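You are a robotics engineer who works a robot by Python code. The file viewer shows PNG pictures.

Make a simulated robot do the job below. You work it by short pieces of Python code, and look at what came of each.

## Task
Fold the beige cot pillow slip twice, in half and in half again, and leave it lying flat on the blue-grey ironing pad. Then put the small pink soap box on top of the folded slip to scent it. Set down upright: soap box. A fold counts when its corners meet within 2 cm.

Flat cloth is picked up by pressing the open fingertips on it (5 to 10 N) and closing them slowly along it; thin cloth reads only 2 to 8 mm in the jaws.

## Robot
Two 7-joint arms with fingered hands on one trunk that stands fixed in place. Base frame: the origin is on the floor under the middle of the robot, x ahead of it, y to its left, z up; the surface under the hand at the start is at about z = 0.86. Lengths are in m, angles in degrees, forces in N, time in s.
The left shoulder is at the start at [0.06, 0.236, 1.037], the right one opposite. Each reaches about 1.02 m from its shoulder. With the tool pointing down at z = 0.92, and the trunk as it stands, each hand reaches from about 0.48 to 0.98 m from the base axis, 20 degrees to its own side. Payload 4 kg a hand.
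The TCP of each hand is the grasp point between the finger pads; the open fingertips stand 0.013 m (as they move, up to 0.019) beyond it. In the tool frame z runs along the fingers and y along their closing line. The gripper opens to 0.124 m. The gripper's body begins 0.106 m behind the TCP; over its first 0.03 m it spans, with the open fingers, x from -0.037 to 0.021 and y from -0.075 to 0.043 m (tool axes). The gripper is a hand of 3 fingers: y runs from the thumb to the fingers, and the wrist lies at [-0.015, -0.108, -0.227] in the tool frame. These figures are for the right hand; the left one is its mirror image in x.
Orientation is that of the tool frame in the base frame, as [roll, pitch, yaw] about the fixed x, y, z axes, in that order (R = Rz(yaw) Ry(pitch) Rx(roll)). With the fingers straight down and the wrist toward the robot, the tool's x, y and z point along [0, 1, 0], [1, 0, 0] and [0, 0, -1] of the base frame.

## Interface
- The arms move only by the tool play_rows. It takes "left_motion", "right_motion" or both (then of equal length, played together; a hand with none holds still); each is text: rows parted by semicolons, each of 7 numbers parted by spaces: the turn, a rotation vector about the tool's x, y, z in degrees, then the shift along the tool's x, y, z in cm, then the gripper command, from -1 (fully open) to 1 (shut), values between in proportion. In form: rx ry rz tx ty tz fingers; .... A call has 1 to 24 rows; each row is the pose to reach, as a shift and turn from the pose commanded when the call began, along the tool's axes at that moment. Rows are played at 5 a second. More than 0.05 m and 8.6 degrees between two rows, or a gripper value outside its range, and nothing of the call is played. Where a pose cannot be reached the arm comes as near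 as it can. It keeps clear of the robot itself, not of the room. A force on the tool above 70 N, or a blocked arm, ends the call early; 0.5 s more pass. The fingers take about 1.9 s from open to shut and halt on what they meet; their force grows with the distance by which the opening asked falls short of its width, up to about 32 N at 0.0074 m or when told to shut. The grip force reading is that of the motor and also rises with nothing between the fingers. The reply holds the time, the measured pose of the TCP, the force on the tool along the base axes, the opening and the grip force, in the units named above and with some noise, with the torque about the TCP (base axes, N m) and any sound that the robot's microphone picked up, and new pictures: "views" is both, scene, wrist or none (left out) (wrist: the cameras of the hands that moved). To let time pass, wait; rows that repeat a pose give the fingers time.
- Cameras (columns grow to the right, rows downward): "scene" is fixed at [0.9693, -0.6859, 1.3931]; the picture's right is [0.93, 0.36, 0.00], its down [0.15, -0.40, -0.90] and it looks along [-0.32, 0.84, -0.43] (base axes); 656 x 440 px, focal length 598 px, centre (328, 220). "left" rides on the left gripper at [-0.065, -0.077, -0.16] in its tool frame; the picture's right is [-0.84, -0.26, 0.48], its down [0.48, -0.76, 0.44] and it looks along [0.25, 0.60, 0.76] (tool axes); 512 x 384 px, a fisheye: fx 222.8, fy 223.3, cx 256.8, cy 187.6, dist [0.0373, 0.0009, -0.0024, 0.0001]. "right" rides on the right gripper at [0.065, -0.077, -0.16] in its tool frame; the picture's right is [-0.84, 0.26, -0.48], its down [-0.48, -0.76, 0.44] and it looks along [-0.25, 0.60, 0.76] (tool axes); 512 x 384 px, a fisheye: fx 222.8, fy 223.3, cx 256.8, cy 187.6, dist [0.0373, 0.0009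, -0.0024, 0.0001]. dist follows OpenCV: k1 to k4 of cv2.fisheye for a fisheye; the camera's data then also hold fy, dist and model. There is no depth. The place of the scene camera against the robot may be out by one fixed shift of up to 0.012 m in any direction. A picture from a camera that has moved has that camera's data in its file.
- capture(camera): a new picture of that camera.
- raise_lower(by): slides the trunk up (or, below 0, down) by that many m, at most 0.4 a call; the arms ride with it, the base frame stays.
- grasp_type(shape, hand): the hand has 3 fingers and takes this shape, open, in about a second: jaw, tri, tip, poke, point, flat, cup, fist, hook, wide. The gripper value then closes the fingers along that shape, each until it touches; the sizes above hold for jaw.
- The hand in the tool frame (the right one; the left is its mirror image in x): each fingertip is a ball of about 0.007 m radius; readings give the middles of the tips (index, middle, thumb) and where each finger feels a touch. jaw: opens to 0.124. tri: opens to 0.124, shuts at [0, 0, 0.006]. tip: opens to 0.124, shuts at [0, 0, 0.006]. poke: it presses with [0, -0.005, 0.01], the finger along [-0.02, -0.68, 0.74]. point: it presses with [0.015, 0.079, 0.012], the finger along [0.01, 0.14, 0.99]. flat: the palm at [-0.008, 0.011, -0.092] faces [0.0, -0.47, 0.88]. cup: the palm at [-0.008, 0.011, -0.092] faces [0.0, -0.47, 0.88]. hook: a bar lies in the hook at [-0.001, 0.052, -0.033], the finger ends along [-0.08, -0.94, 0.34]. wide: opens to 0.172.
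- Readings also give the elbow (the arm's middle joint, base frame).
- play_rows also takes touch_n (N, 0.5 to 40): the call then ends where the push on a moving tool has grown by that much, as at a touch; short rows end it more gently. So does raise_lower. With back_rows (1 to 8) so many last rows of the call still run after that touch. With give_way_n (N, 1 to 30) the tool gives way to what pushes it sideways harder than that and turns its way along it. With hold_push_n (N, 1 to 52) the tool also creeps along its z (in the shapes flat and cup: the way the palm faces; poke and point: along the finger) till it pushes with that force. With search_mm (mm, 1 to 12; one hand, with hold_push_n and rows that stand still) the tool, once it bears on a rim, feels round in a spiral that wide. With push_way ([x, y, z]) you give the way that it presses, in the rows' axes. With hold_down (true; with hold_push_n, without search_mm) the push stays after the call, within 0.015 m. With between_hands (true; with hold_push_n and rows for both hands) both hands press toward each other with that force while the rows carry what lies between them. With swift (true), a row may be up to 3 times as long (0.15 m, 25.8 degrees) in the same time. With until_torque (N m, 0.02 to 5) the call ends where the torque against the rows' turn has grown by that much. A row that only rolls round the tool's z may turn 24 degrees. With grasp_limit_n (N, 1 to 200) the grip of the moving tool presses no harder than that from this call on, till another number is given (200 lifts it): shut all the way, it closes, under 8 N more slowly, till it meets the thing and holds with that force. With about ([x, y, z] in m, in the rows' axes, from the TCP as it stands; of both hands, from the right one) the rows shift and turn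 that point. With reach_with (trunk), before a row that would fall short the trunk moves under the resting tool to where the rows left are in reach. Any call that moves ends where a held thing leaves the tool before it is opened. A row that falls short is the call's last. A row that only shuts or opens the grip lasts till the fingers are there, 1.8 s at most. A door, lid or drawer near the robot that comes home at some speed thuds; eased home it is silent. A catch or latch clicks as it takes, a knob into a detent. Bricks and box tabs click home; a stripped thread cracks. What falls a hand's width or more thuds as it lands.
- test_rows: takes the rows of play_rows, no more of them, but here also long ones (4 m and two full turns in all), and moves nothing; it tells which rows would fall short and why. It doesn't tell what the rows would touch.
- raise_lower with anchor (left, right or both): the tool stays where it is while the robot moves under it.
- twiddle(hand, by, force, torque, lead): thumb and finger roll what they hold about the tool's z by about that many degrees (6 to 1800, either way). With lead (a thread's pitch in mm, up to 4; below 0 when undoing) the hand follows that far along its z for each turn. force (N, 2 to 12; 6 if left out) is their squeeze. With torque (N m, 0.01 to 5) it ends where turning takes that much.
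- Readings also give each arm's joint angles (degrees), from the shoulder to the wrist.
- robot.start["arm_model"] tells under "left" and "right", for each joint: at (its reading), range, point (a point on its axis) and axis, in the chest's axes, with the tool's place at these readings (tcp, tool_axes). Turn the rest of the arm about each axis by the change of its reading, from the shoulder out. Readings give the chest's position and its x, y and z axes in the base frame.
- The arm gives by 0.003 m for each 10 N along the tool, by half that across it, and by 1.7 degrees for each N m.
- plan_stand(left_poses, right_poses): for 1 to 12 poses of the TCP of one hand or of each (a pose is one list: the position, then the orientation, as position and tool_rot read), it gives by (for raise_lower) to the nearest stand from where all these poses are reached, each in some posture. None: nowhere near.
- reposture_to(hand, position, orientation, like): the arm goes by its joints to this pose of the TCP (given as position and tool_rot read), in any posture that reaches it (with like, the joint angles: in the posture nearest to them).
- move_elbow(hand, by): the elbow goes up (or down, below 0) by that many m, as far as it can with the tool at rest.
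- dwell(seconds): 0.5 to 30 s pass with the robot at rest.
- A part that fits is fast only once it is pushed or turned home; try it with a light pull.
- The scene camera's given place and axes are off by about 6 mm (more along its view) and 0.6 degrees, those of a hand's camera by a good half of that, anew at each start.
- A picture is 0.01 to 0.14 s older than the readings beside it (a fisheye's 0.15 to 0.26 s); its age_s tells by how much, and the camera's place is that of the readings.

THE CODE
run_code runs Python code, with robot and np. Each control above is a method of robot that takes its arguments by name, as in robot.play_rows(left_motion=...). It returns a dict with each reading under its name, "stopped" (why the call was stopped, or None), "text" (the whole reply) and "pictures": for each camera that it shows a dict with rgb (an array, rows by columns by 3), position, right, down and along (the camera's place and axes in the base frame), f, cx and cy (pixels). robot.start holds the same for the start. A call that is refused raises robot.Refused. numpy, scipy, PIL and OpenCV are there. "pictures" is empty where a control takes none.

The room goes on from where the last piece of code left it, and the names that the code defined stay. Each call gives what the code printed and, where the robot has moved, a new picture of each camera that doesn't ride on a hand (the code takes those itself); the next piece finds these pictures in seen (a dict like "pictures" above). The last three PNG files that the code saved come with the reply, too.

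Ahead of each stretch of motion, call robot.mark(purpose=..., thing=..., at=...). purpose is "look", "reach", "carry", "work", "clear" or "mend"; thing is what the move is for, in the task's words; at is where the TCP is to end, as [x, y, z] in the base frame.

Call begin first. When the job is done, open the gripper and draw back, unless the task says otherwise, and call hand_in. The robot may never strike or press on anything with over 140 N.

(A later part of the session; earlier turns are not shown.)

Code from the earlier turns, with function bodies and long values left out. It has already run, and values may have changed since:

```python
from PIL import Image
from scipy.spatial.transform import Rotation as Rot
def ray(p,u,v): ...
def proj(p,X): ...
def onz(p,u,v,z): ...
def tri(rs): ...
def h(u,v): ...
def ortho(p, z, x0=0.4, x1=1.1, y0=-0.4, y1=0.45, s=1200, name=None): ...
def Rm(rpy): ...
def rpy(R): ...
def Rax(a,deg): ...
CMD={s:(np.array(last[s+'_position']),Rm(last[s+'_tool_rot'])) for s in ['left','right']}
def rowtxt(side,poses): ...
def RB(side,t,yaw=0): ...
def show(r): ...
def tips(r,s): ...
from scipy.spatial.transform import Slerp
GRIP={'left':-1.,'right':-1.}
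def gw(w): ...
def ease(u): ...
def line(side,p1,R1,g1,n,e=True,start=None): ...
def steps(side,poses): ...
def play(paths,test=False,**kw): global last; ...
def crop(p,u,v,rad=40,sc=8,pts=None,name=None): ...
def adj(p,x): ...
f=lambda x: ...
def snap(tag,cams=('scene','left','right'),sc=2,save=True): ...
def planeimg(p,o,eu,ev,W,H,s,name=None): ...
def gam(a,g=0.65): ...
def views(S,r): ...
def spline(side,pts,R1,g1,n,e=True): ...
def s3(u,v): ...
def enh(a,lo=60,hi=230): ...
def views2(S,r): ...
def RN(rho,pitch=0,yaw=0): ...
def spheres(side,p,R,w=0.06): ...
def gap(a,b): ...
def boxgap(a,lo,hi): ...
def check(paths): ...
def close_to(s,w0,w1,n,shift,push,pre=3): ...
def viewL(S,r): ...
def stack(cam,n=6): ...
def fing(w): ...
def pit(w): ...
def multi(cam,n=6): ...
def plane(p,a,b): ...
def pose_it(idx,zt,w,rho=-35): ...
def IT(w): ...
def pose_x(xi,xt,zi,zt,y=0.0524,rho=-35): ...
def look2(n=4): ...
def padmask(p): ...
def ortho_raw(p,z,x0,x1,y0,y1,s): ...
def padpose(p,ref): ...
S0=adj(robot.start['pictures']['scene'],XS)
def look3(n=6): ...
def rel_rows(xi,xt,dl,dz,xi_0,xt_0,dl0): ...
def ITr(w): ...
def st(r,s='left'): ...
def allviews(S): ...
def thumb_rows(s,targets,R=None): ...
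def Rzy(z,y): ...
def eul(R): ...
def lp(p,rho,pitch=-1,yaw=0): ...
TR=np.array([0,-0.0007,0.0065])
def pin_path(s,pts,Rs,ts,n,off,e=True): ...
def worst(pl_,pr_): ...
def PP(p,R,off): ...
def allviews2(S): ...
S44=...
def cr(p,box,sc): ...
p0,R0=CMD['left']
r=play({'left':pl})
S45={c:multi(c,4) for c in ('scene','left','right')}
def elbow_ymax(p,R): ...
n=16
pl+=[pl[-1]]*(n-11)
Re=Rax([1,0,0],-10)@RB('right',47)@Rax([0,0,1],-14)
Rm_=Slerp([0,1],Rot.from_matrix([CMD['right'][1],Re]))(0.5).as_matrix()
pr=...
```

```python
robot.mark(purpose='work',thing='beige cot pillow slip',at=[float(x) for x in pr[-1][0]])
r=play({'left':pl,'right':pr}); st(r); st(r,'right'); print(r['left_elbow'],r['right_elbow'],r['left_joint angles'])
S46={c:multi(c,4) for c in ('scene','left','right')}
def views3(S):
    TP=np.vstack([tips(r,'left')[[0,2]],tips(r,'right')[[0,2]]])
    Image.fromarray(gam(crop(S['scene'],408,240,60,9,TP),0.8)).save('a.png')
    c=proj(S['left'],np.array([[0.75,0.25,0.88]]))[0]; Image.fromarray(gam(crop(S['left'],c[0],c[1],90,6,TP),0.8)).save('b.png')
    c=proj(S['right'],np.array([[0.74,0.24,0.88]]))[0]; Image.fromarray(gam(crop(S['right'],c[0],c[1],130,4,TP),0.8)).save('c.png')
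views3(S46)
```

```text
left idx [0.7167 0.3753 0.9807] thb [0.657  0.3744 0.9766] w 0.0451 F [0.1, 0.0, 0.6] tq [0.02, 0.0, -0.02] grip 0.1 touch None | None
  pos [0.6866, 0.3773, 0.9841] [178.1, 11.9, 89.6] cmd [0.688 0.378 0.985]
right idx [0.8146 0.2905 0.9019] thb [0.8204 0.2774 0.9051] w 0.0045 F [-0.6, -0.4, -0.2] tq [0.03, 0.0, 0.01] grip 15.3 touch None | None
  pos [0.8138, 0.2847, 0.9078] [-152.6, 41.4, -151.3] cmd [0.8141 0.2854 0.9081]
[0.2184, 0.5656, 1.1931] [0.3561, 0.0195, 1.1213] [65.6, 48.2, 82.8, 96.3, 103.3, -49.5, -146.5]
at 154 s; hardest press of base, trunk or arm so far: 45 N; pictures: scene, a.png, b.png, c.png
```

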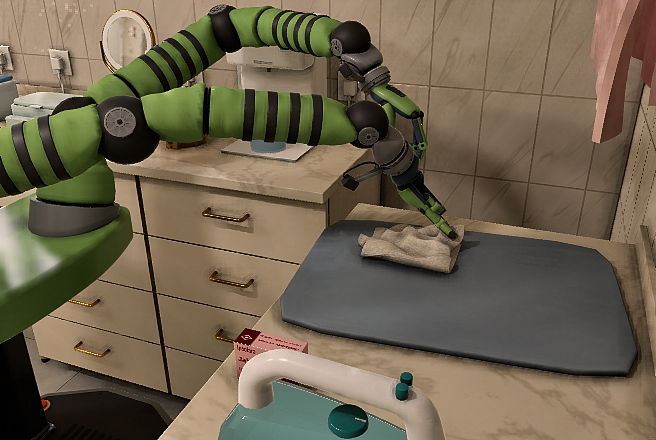

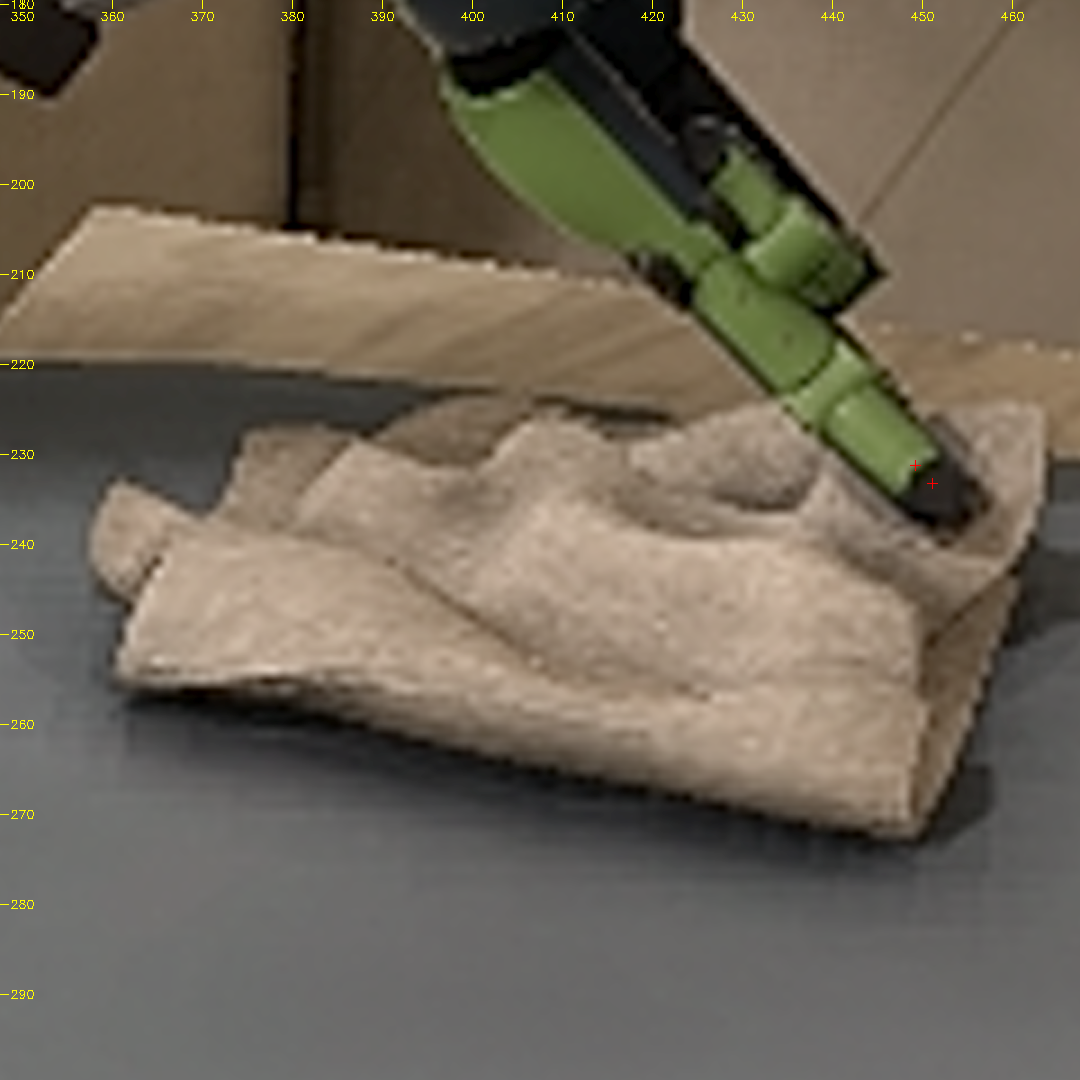

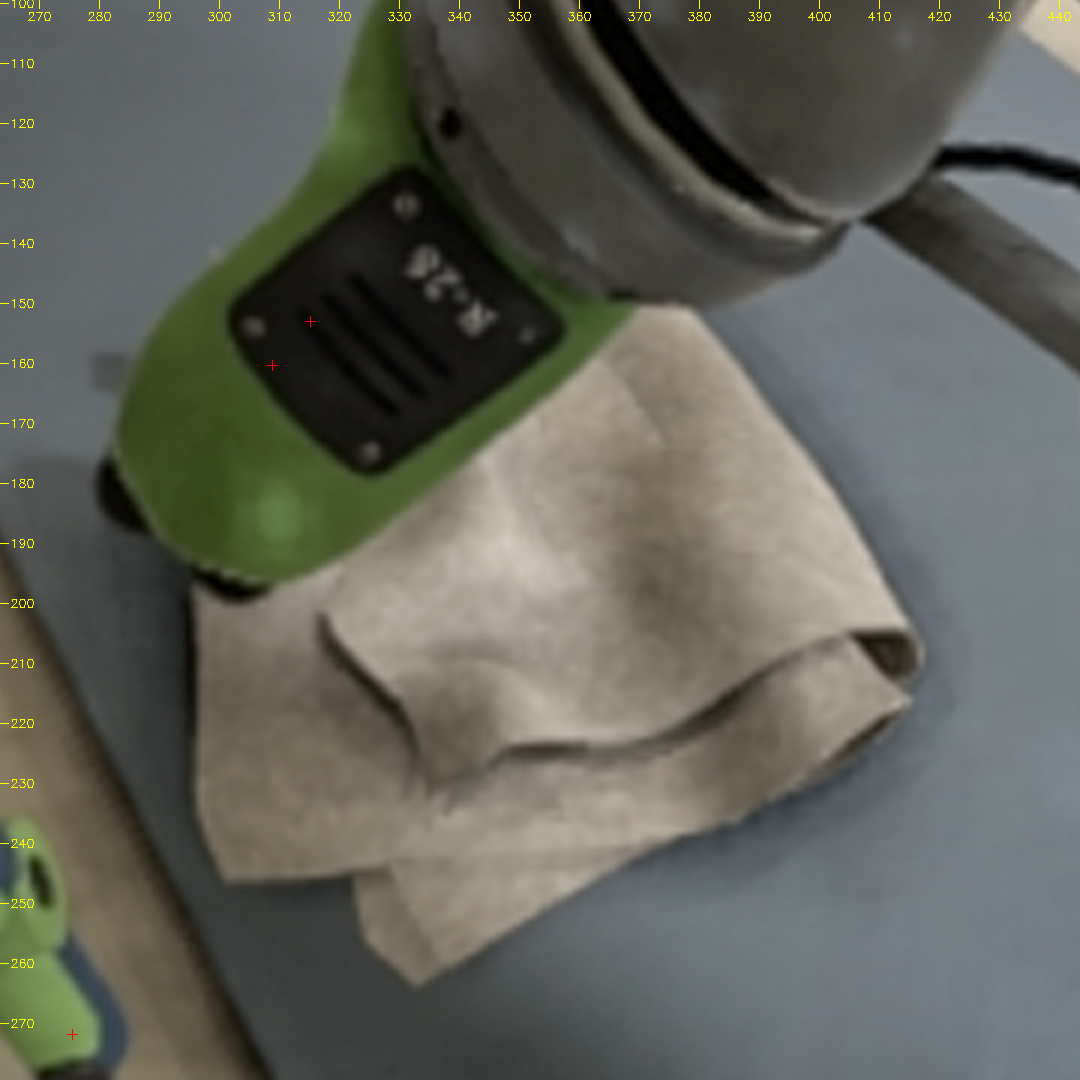

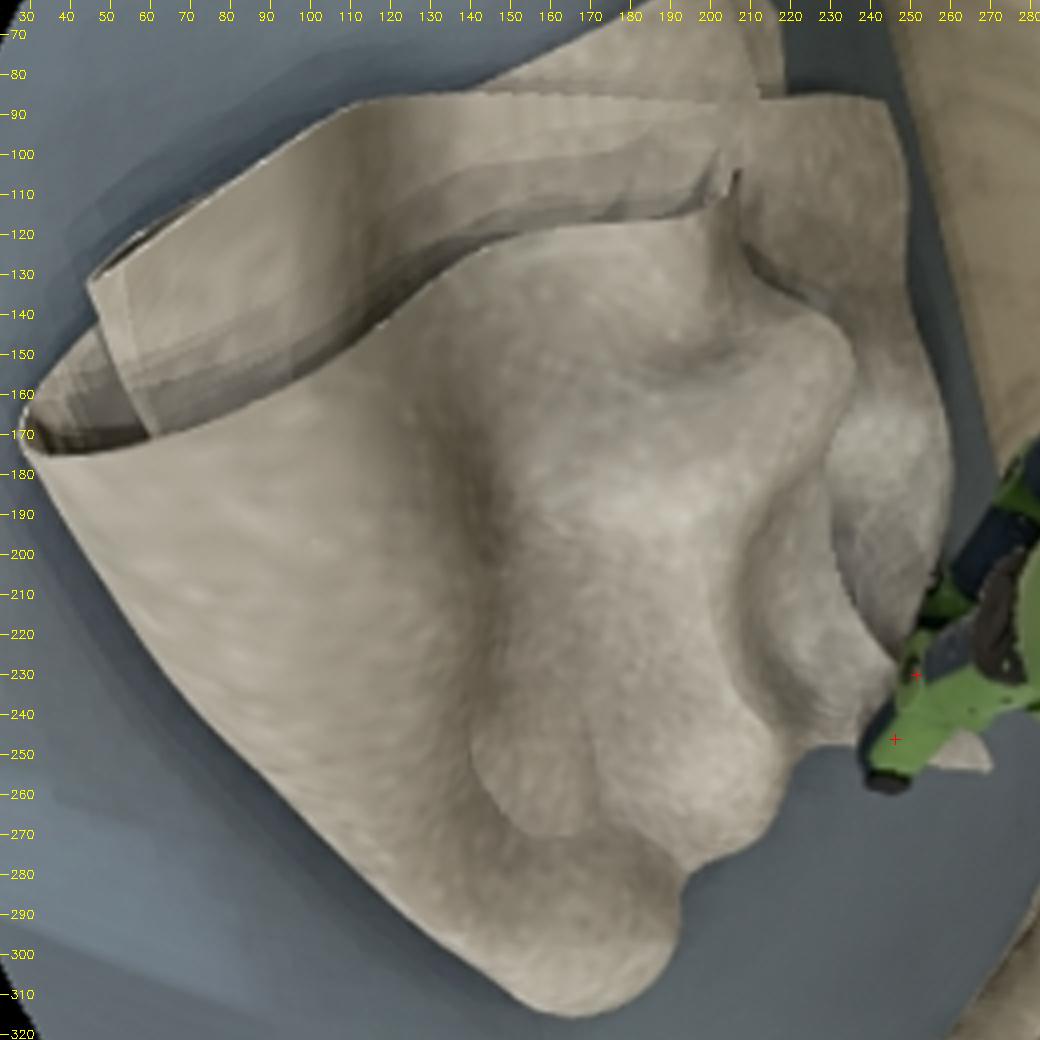

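```python
a=ortho(S46['left'],0.879,0.64,0.88,0.13,0.38,3400); b=ortho(S46['right'],0.879,0.64,0.88,0.13,0.38,3400)
Image.fromarray(gam(np.hstack([a,b]),0.8)).save('o.png')
L,Rr,P=S46['left'],S46['right'],S46['scene']
for nm,a,b in [('Tright',(301,246.3),(244,86.8)),('Lright',(334,232.5),(205,106)),('Tfold',(415.5,217),(44.5,132)),('Lfold',(417,209),(27,168))]:
    X,e=tri([ray(L,*a),ray(Rr,*b)]); print(nm,np.round(X,4),np.round(e,4),np.round(proj(P,X[None])[0],1))
print('left corners',[np.round(onz(L,*uv,0.875),4) for uv in [(333.3,263.6),(324.3,255.5)]])
X,e=tri([ray(P,463,224.5),ray(Rr,270.5,254)]); print('C',np.round(X,4),e)
print('left crease end',np.round(onz(S44['scene'],460.7,243.7,0.877),4))
```

```text
Tright [0.711  0.3489 0.8697] [0.0008 0.0008] [400.7 225.1]
Lright [0.7098 0.3018 0.8733] [0.001 0.001] [393.6 233.5]
Tfold [0.6736 0.2055 0.8982] [0.002 0.002] [359.3 240.8]
Lfold [0.6837 0.1909 0.8878] [0.0009 0.0009] [362.1 250.7]
left corners [array([0.6703, 0.3194, 0.875 ]), array([0.6846, 0.3258, 0.875 ])]
C [0.8377 0.29   0.9193] [np.float64(0.00013996551344307504), np.float64(0.00013996551344325453)]
left crease end [0.836  0.2979 0.877 ]
at 154 s; hardest press of base, trunk or arm so far: 45 N; pictures: o.png
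```

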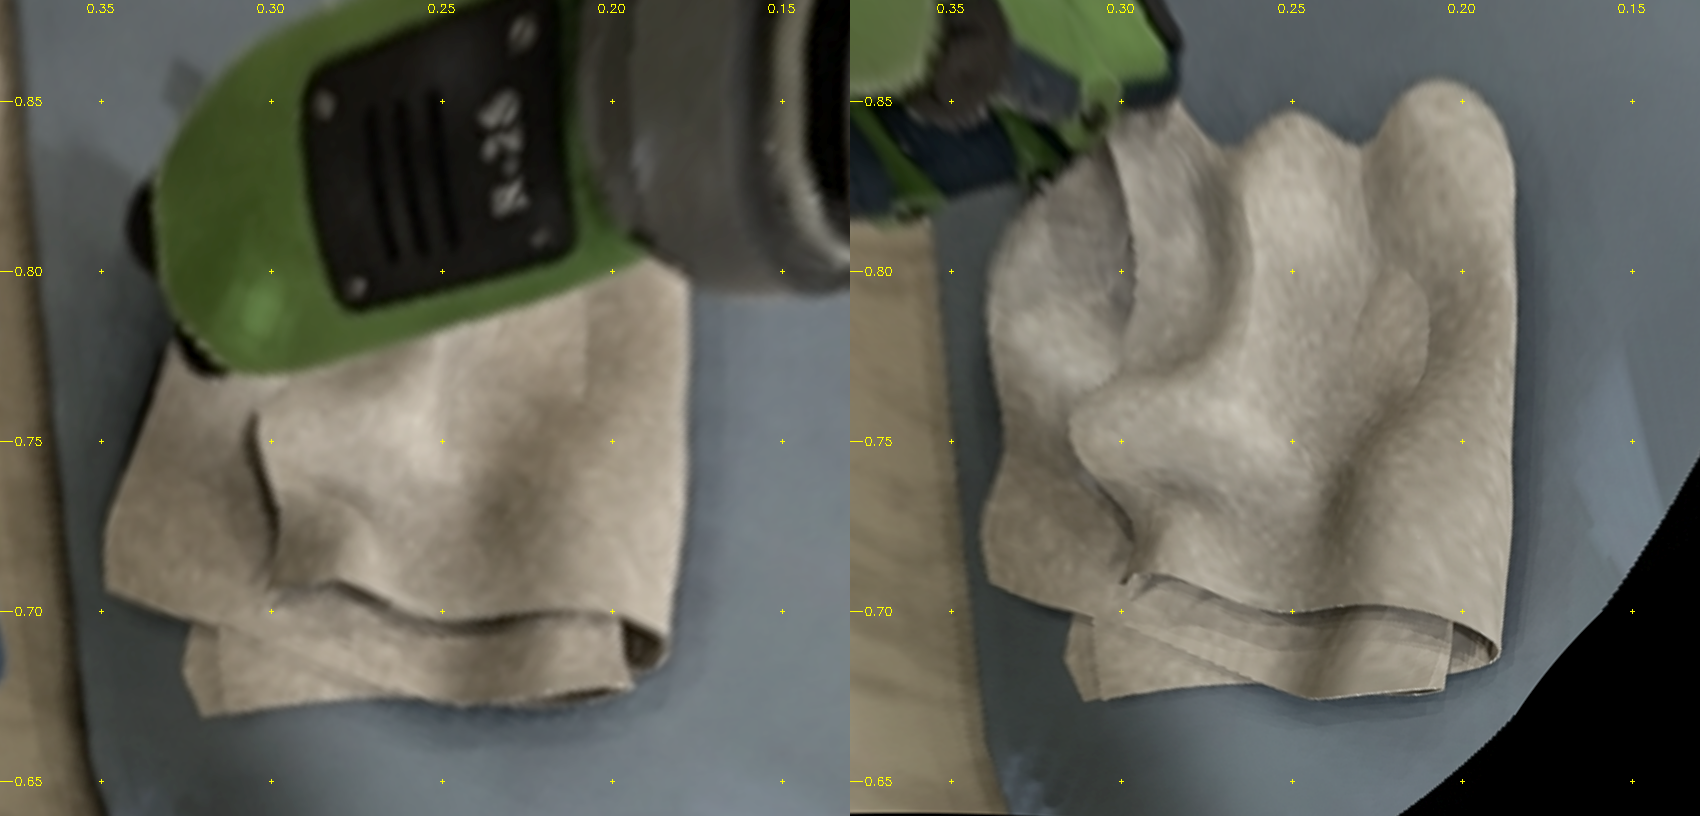

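```python
CMD['right']=(np.array(r['right_position']),Rm(r['right_tool_rot'])); CMD['left']=(np.array(r['left_position']),Rm(r['left_tool_rot']))
p0,R0=CMD['right']; yh=R0[:,1]
pr=[(p0+yh*[1,1,0]*s+[0,0,dz],R0,gw(w)) for s,w,dz in [(0.001,0.008,0),(0.005,0.017,0.001),(0.010,0.026,0.002),(0.014,0.034,0.004),(0.017,0.038,0.008)]]
sv=CMD['right']; CMD['right']=(pr[-1][0],R0); GRIP['right']=gw(0.038)
pr+=spline('right',[(0.802,0.296,0.945),(0.775,0.25,0.985),(0.72,0.13,1.01),(0.675,0.0,1.015)],RB('right',22),gw(0.055),18)
CMD['right']=sv; GRIP['right']=1.0
n=len(pr); p0,R0=CMD['left']
RLd=RN(5,16,0); wl=0.03
hov=np.array([0.700,0.335,0.925])-RLd@IT(wl)[1]
pl=line('left',p0+[-0.022,0.004,0],R0,GRIP['left'],5)
pl+=[pl[-1]]*8; pl+=line('left',hov,RLd,gw(wl),n-13,start=pl[-1])
print([elbow_ymax(p,R) for p,R,g in pl[::3]])
check({'left':pl,'right':pr}); q=play({'left':pl,'right':pr},test=True)
```

```text
[0.587, 0.594, 0.595, 0.595, 0.595, 0.593, 0.589, 0.584]
hands [0.036 0.036 0.035 0.036 0.035 0.034 0.034 0.032 0.034 0.052 0.075 0.094
 0.116 0.139 0.152 0.16  0.171 0.184 0.194 0.2   0.203 0.205 0.205]
left {'soap': np.float64(0.408), 'iron': np.float64(0.468), 'handle': np.float64(0.493)} top(body) 0.073
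right {'soap': np.float64(0.114), 'iron': np.float64(0.157), 'handle': np.float64(0.171)} top(body) 0.038
{'left': (np.float64(0.0114), np.float64(2.1)), 'right': (np.float64(0.0291), np.float64(2.45))}
every row is in reach
left fingertips at the last pose, as now bent (base frame): [[0.752, 0.335, 0.943], [0.698, 0.35, 0.993], [0.695, 0.334, 0.924]]
right fingertips at the last pose, as now bent (base frame): [[0.677, 0.008, 1.011], [0.659, -0.005, 1.085], [0.68, -0.007, 1.008]]
at 154 s; hardest press of base, trunk or arm so far: 45 N; pictures: scene
```

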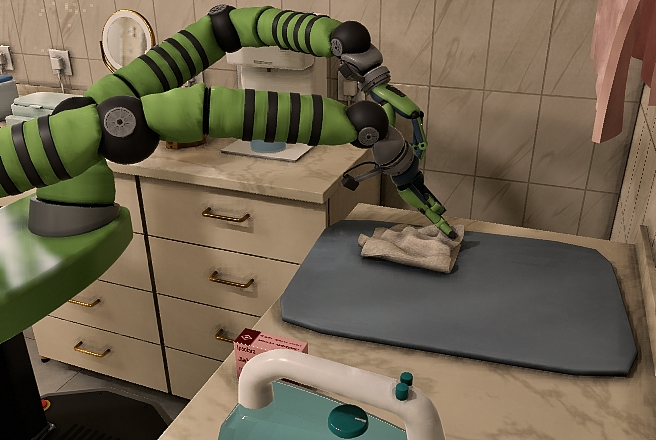

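```python
pr=pr[:5]; sv=CMD['right']; CMD['right']=(pr[-1][0],sv[1]); GRIP['right']=gw(0.038)
pr+=spline('right',[(0.802,0.296,0.945),(0.778,0.25,0.985),(0.745,0.16,1.005),(0.72,0.08,1.01)],RB('right',25),gw(0.055),17)
CMD['right']=sv; GRIP['right']=1.0
n=len(pr); p0,R0=CMD['left']
pl=line('left',p0+[-0.022,0.004,0],R0,GRIP['left'],5); pl+=[pl[-1]]*8; pl+=line('left',hov,RLd,gw(wl),n-13,start=pl[-1])
check({'left':pl,'right':pr})
robot.mark(purpose='clear',thing='beige cot pillow slip',at=[float(x) for x in pr[-1][0]])
r=play({'left':pl,'right':pr}); st(r); st(r,'right'); print(r['left_elbow'],r['right_elbow'],r['left_joint angles'])
S47={c:multi(c,4) for c in ('scene','left','right')}
def views4(S,z=0.879):
    TP=np.vstack([tips(r,'left')[[0,2]],tips(r,'right')[[0,2]]])
    Image.fromarray(gam(crop(S['scene'],410,245,60,9,TP),0.8)).save('a.png')
    a=ortho(S['left'],z,0.64,0.88,0.13,0.38,3400); b=ortho(S['right'],z,0.64,0.88,0.13,0.38,3400)
    Image.fromarray(gam(np.hstack([a,b]),0.8)).save('o.png')
views4(S47)
```

```text
hands [0.036 0.036 0.035 0.036 0.035 0.034 0.034 0.033 0.033 0.043 0.062 0.079
 0.095 0.111 0.125 0.138 0.143 0.148 0.152 0.151 0.149 0.148]
left {'soap': np.float64(0.408), 'iron': np.float64(0.468), 'handle': np.float64(0.493)} top(body) 0.073
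right {'soap': np.float64(0.177), 'iron': np.float64(0.23), 'handle': np.float64(0.233)} top(body) 0.038
left idx [0.744  0.3346 0.9404] thb [0.7018 0.3329 0.9249] w 0.0318 F [0.3, -1.1, -0.3] tq [0.03, -0.02, 0.01] grip 0.0 touch None | None
  pos [0.7224, 0.3346, 0.9393] [163.7, 4.8, 88.6] cmd [0.7201 0.3348 0.9385]
right idx [0.723  0.1142 1.0066] thb [0.7241 0.0447 1.0046] w 0.0541 F [-0.2, 0.7, -0.7] tq [-0.04, -0.01, -0.01] grip 0.0 touch None | None
  pos [0.7214, 0.0802, 1.0114] [179.9, 24.9, 179.8] cmd [0.72 0.08 1.01]
[0.2389, 0.5586, 1.1917] [0.2932, -0.1202, 1.3402] [61.6, 48.3, 73.5, 107.4, 67.1, -37.1, -116.3]
at 159 s; hardest press of base, trunk or arm so far: 45 N; pictures: scene, a.png, o.png
```

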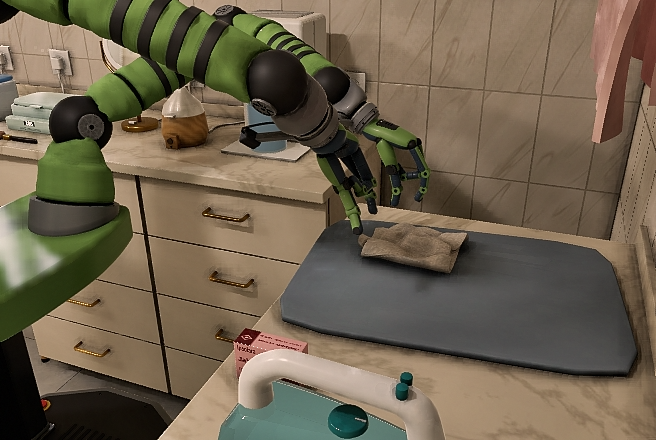

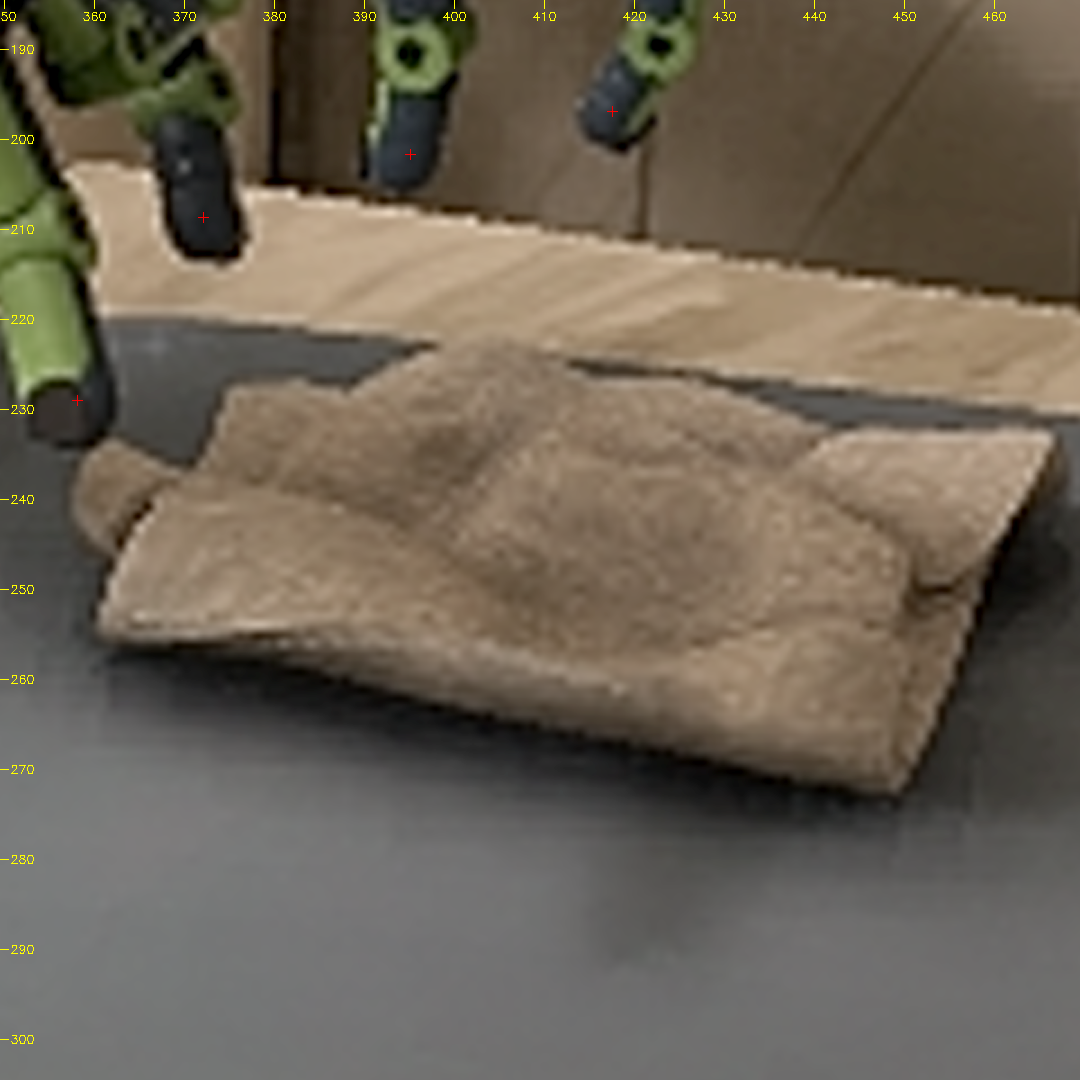

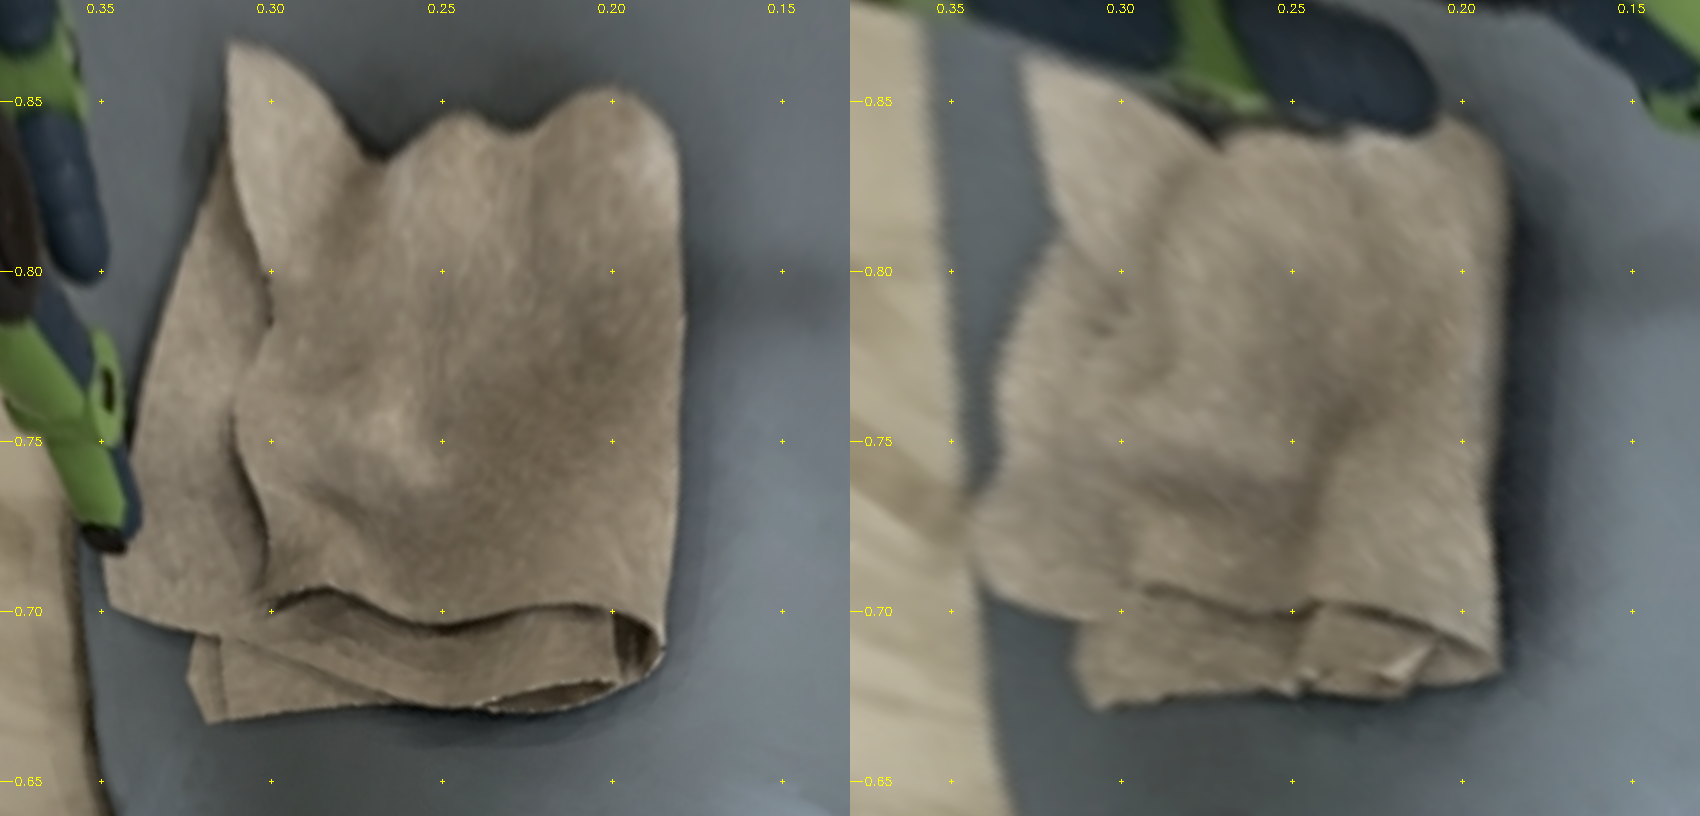

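```python
CMD['left']=(np.array(r['left_position']),Rm(r['left_tool_rot'])); CMD['right']=(np.array(r['right_position']),Rm(r['right_tool_rot']))
RLd=RN(-10,26,0); wl=0.05; TH=IT(wl)[1]
def tp(x,R=None): return np.array(x)-(RLd if R is None else R)@TH
def drag(d,n=6,push=2.5,pre=2,s='left'):
    p0,R0=CMD[s]; g=GRIP[s]
    ps=[(p0,R0,g)]*pre+[(p0+np.array([d[0],d[1],0])*u,R0,g) for u in ease(np.arange(1,n+1)/n)]
    r=play({s:ps},hold_push_n=push,push_way=[float(x) for x in R0.T@np.array([0,0,-1.])]); return r
pl=spline('left',[tp((0.690,0.285,0.918)),tp((0.6845,0.261,0.900)),tp((0.684,0.258,0.8835))],RLd,gw(wl),11)
print([elbow_ymax(p,R) for p,R,g in pl[::3]],steps('left',pl)); check({'left':pl})
robot.mark(purpose='work',thing='beige cot pillow slip',at=[float(x) for x in pl[-1][0]+[0,-0.031,0]])
r=play({'left':pl}); st(r); print(r['left_elbow'])
t0=tips(r,'left')[2]
if r['stopped'] is None and abs(t0[0]-0.684)<0.004 and t0[2]<0.887:
    r=drag((0.0,-0.031)); st(r)
S48={c:multi(c,4) for c in ('scene','left','right')}; views4(S48); print(padpose(S48['scene'],S0))
```

```text
[0.583, 0.573, 0.557, 0.547] (np.float64(0.0127), np.float64(2.17))
hands [0.145 0.138 0.127 0.115 0.105 0.097 0.093 0.088 0.086 0.087 0.087]
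left {'soap': np.float64(0.274), 'iron': np.float64(0.342), 'handle': np.float64(0.377)} top(body) 0.028
left idx [0.7381 0.2587 0.9146] thb [0.68   0.2576 0.8849] w 0.0493 F [0.1, 0.5, -0.2] tq [0.04, -0.02, 0.04] grip 0.0 touch None | None
  pos [0.707, 0.2574, 0.905] [153.9, -9.1, 94.3] cmd [0.7106 0.2559 0.9043]
[0.3041, 0.523, 1.1649]
[1.88 0.85 1.32]
at 162 s; hardest press of base, trunk or arm so far: 45 N; pictures: scene, a.png, o.png
```

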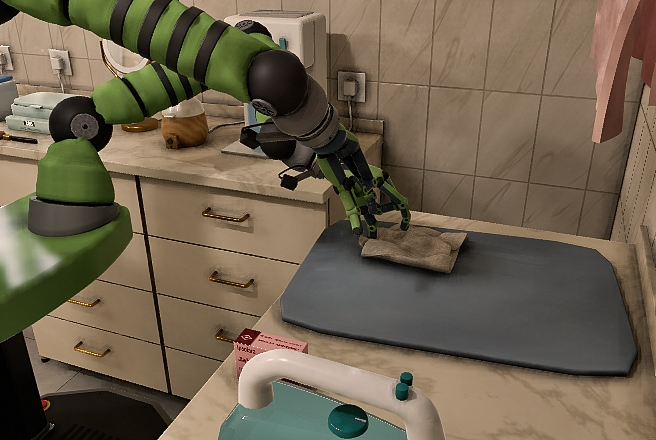

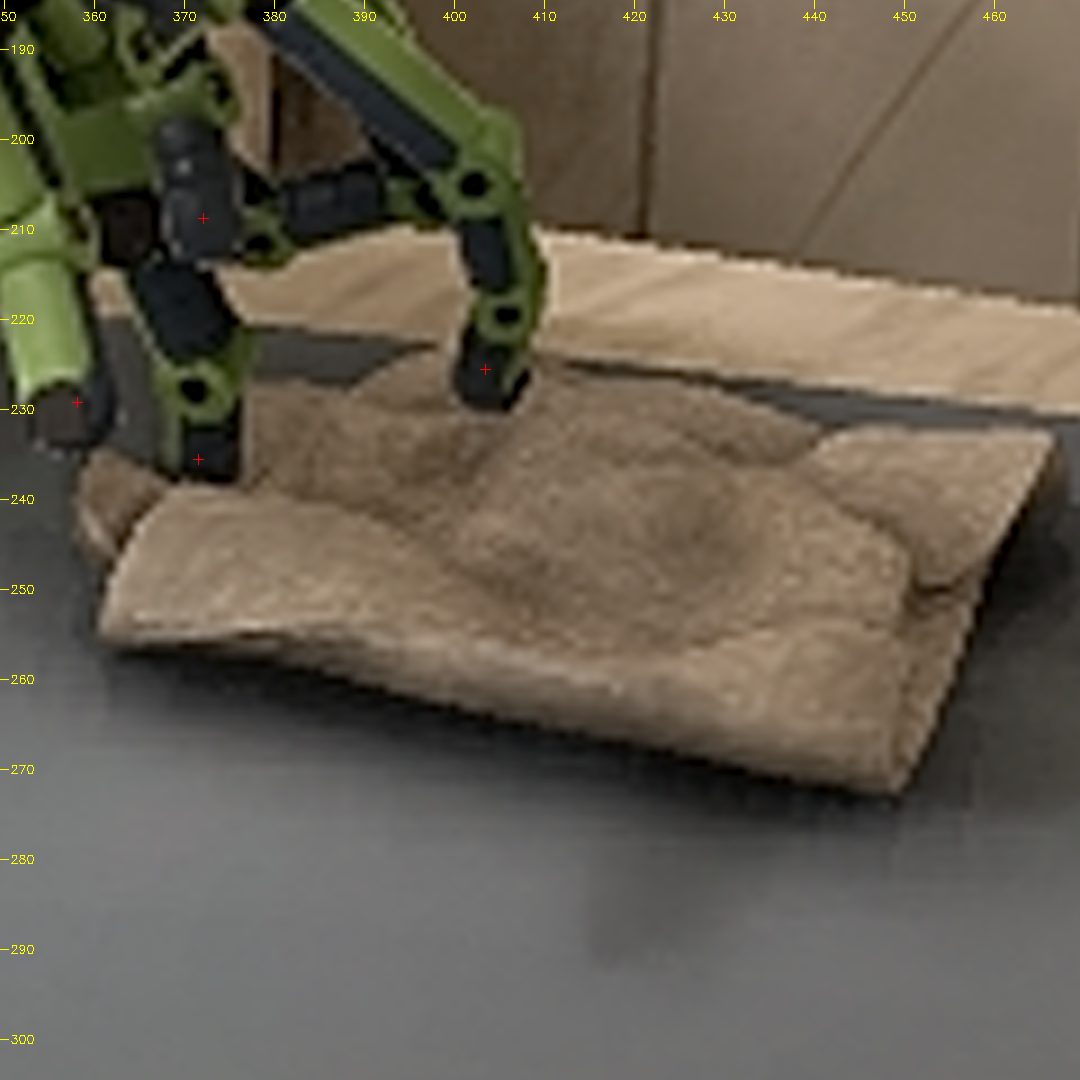

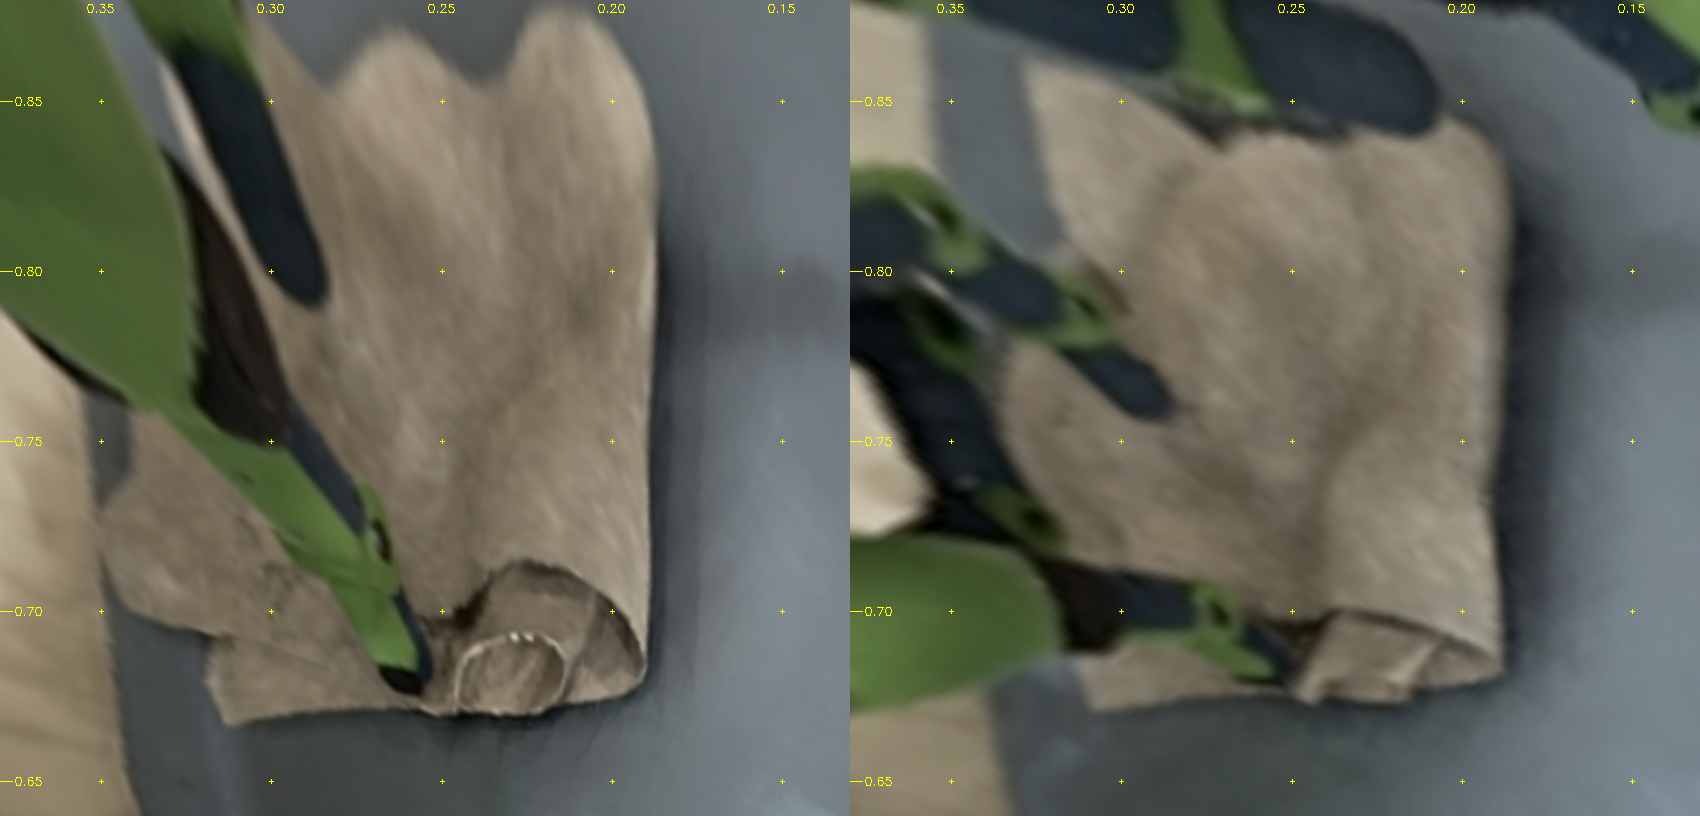

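```python
CMD['left']=(np.array(r['left_position']),Rm(r['left_tool_rot']))
p0,R0=CMD['left']; g=GRIP['left']
pl=[(p0+np.array([0.002*min(1,3*u),-0.022*u,-0.001*min(1,3*u)]),R0,g) for u in ease(np.arange(1,7)/6)]
robot.mark(purpose='work',thing='beige cot pillow slip',at=[float(x) for x in pl[-1][0]])
r=play({'left':pl}); st(r)
S49={c:multi(c,4) for c in ('scene','left','right')}; views4(S49)
```

```text
left idx [0.7425 0.2358 0.9132] thb [0.6845 0.2352 0.8828] w 0.0492 F [0.6, -0.5, -0.5] tq [0.0, 0.0, 0.03] grip 0.1 touch None | None
  pos [0.7114, 0.2346, 0.9036] [153.9, -9.1, 94.2] cmd [0.709  0.2354 0.904 ]
at 164 s; hardest press of base, trunk or arm so far: 45 N; pictures: scene, a.png, o.png
```

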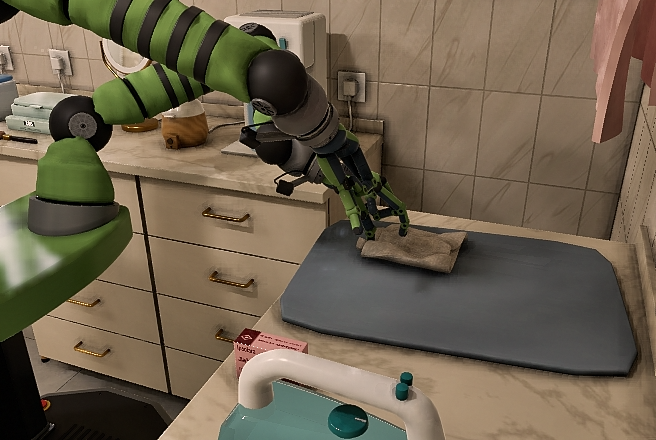

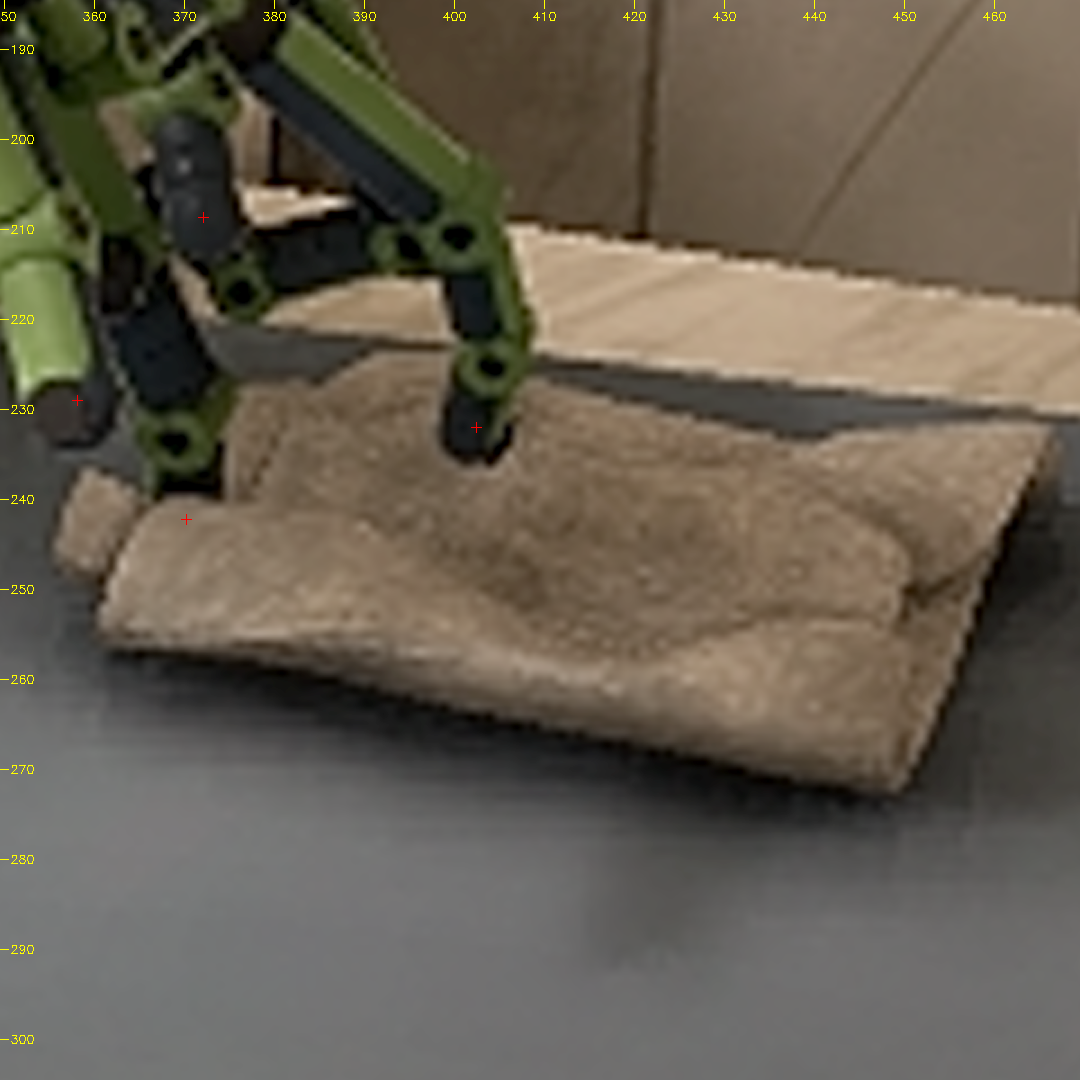

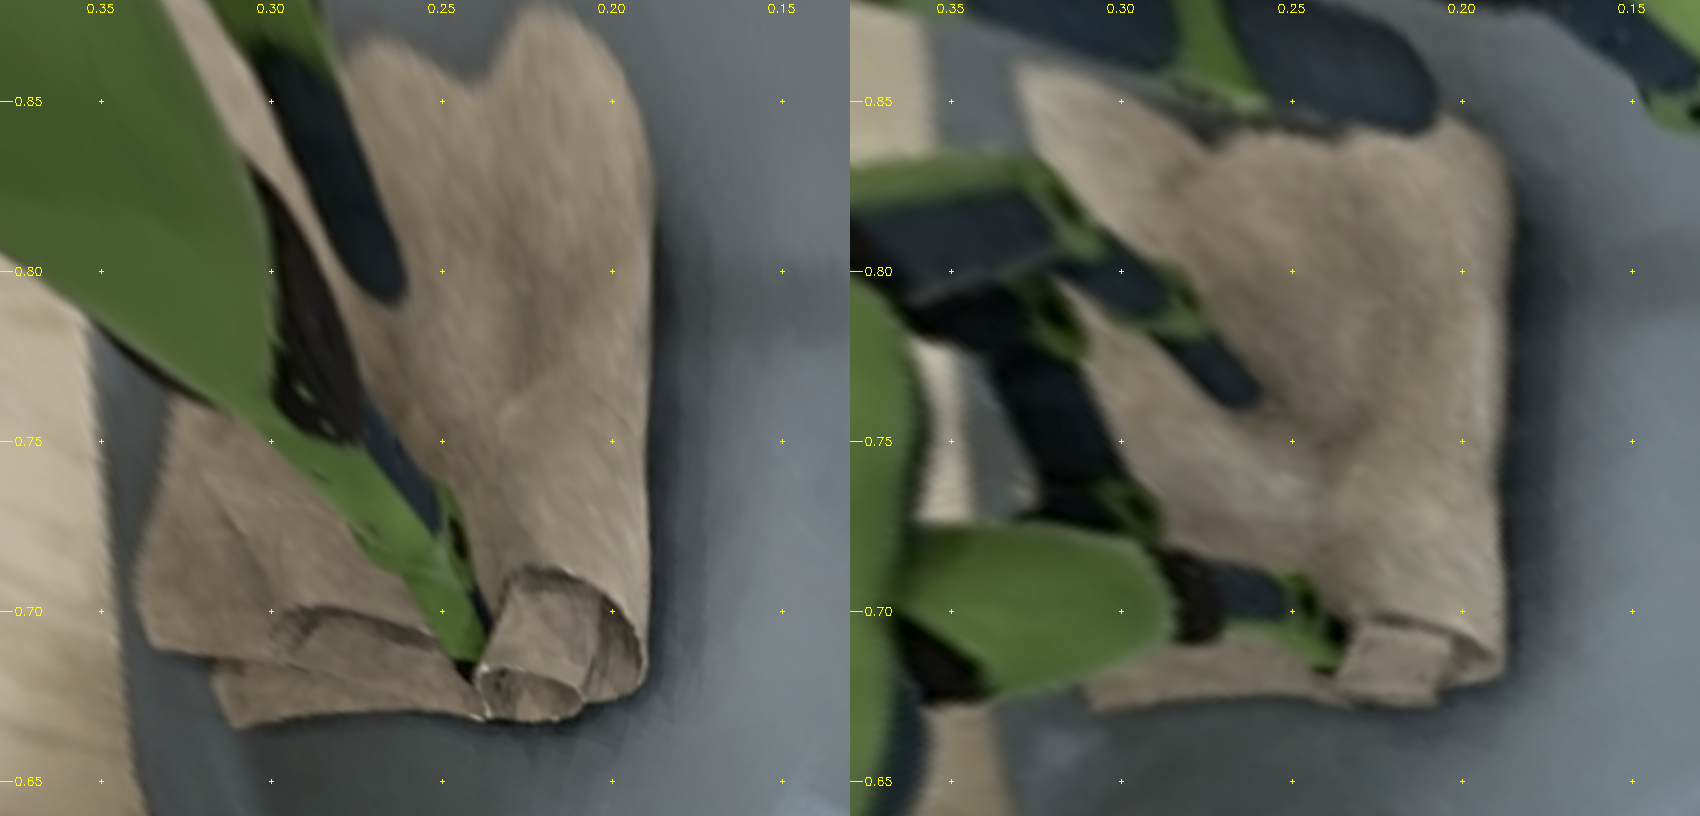

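```python
p0,R0=CMD['left']; g=GRIP['left']
pl=[(p0+np.array([0.0,-0.020*u,0.0]),R0,g) for u in ease(np.arange(1,6)/5)]
robot.mark(purpose='work',thing='beige cot pillow slip',at=[float(x) for x in pl[-1][0]])
r=play({'left':pl}); st(r)
S50={c:multi(c,4) for c in ('scene','left','right')}; views4(S50)
```

```text
left idx [0.7428 0.2164 0.9123] thb [0.6848 0.2158 0.8819] w 0.0501 F [-0.5, 0.2, -0.1] tq [-0.02, -0.01, 0.02] grip 0.1 touch None | None
  pos [0.7117, 0.2152, 0.9027] [153.9, -9.1, 94.2] cmd [0.709  0.2154 0.904 ]
at 165 s; hardest press of base, trunk or arm so far: 45 N; pictures: scene, a.png, o.png
```

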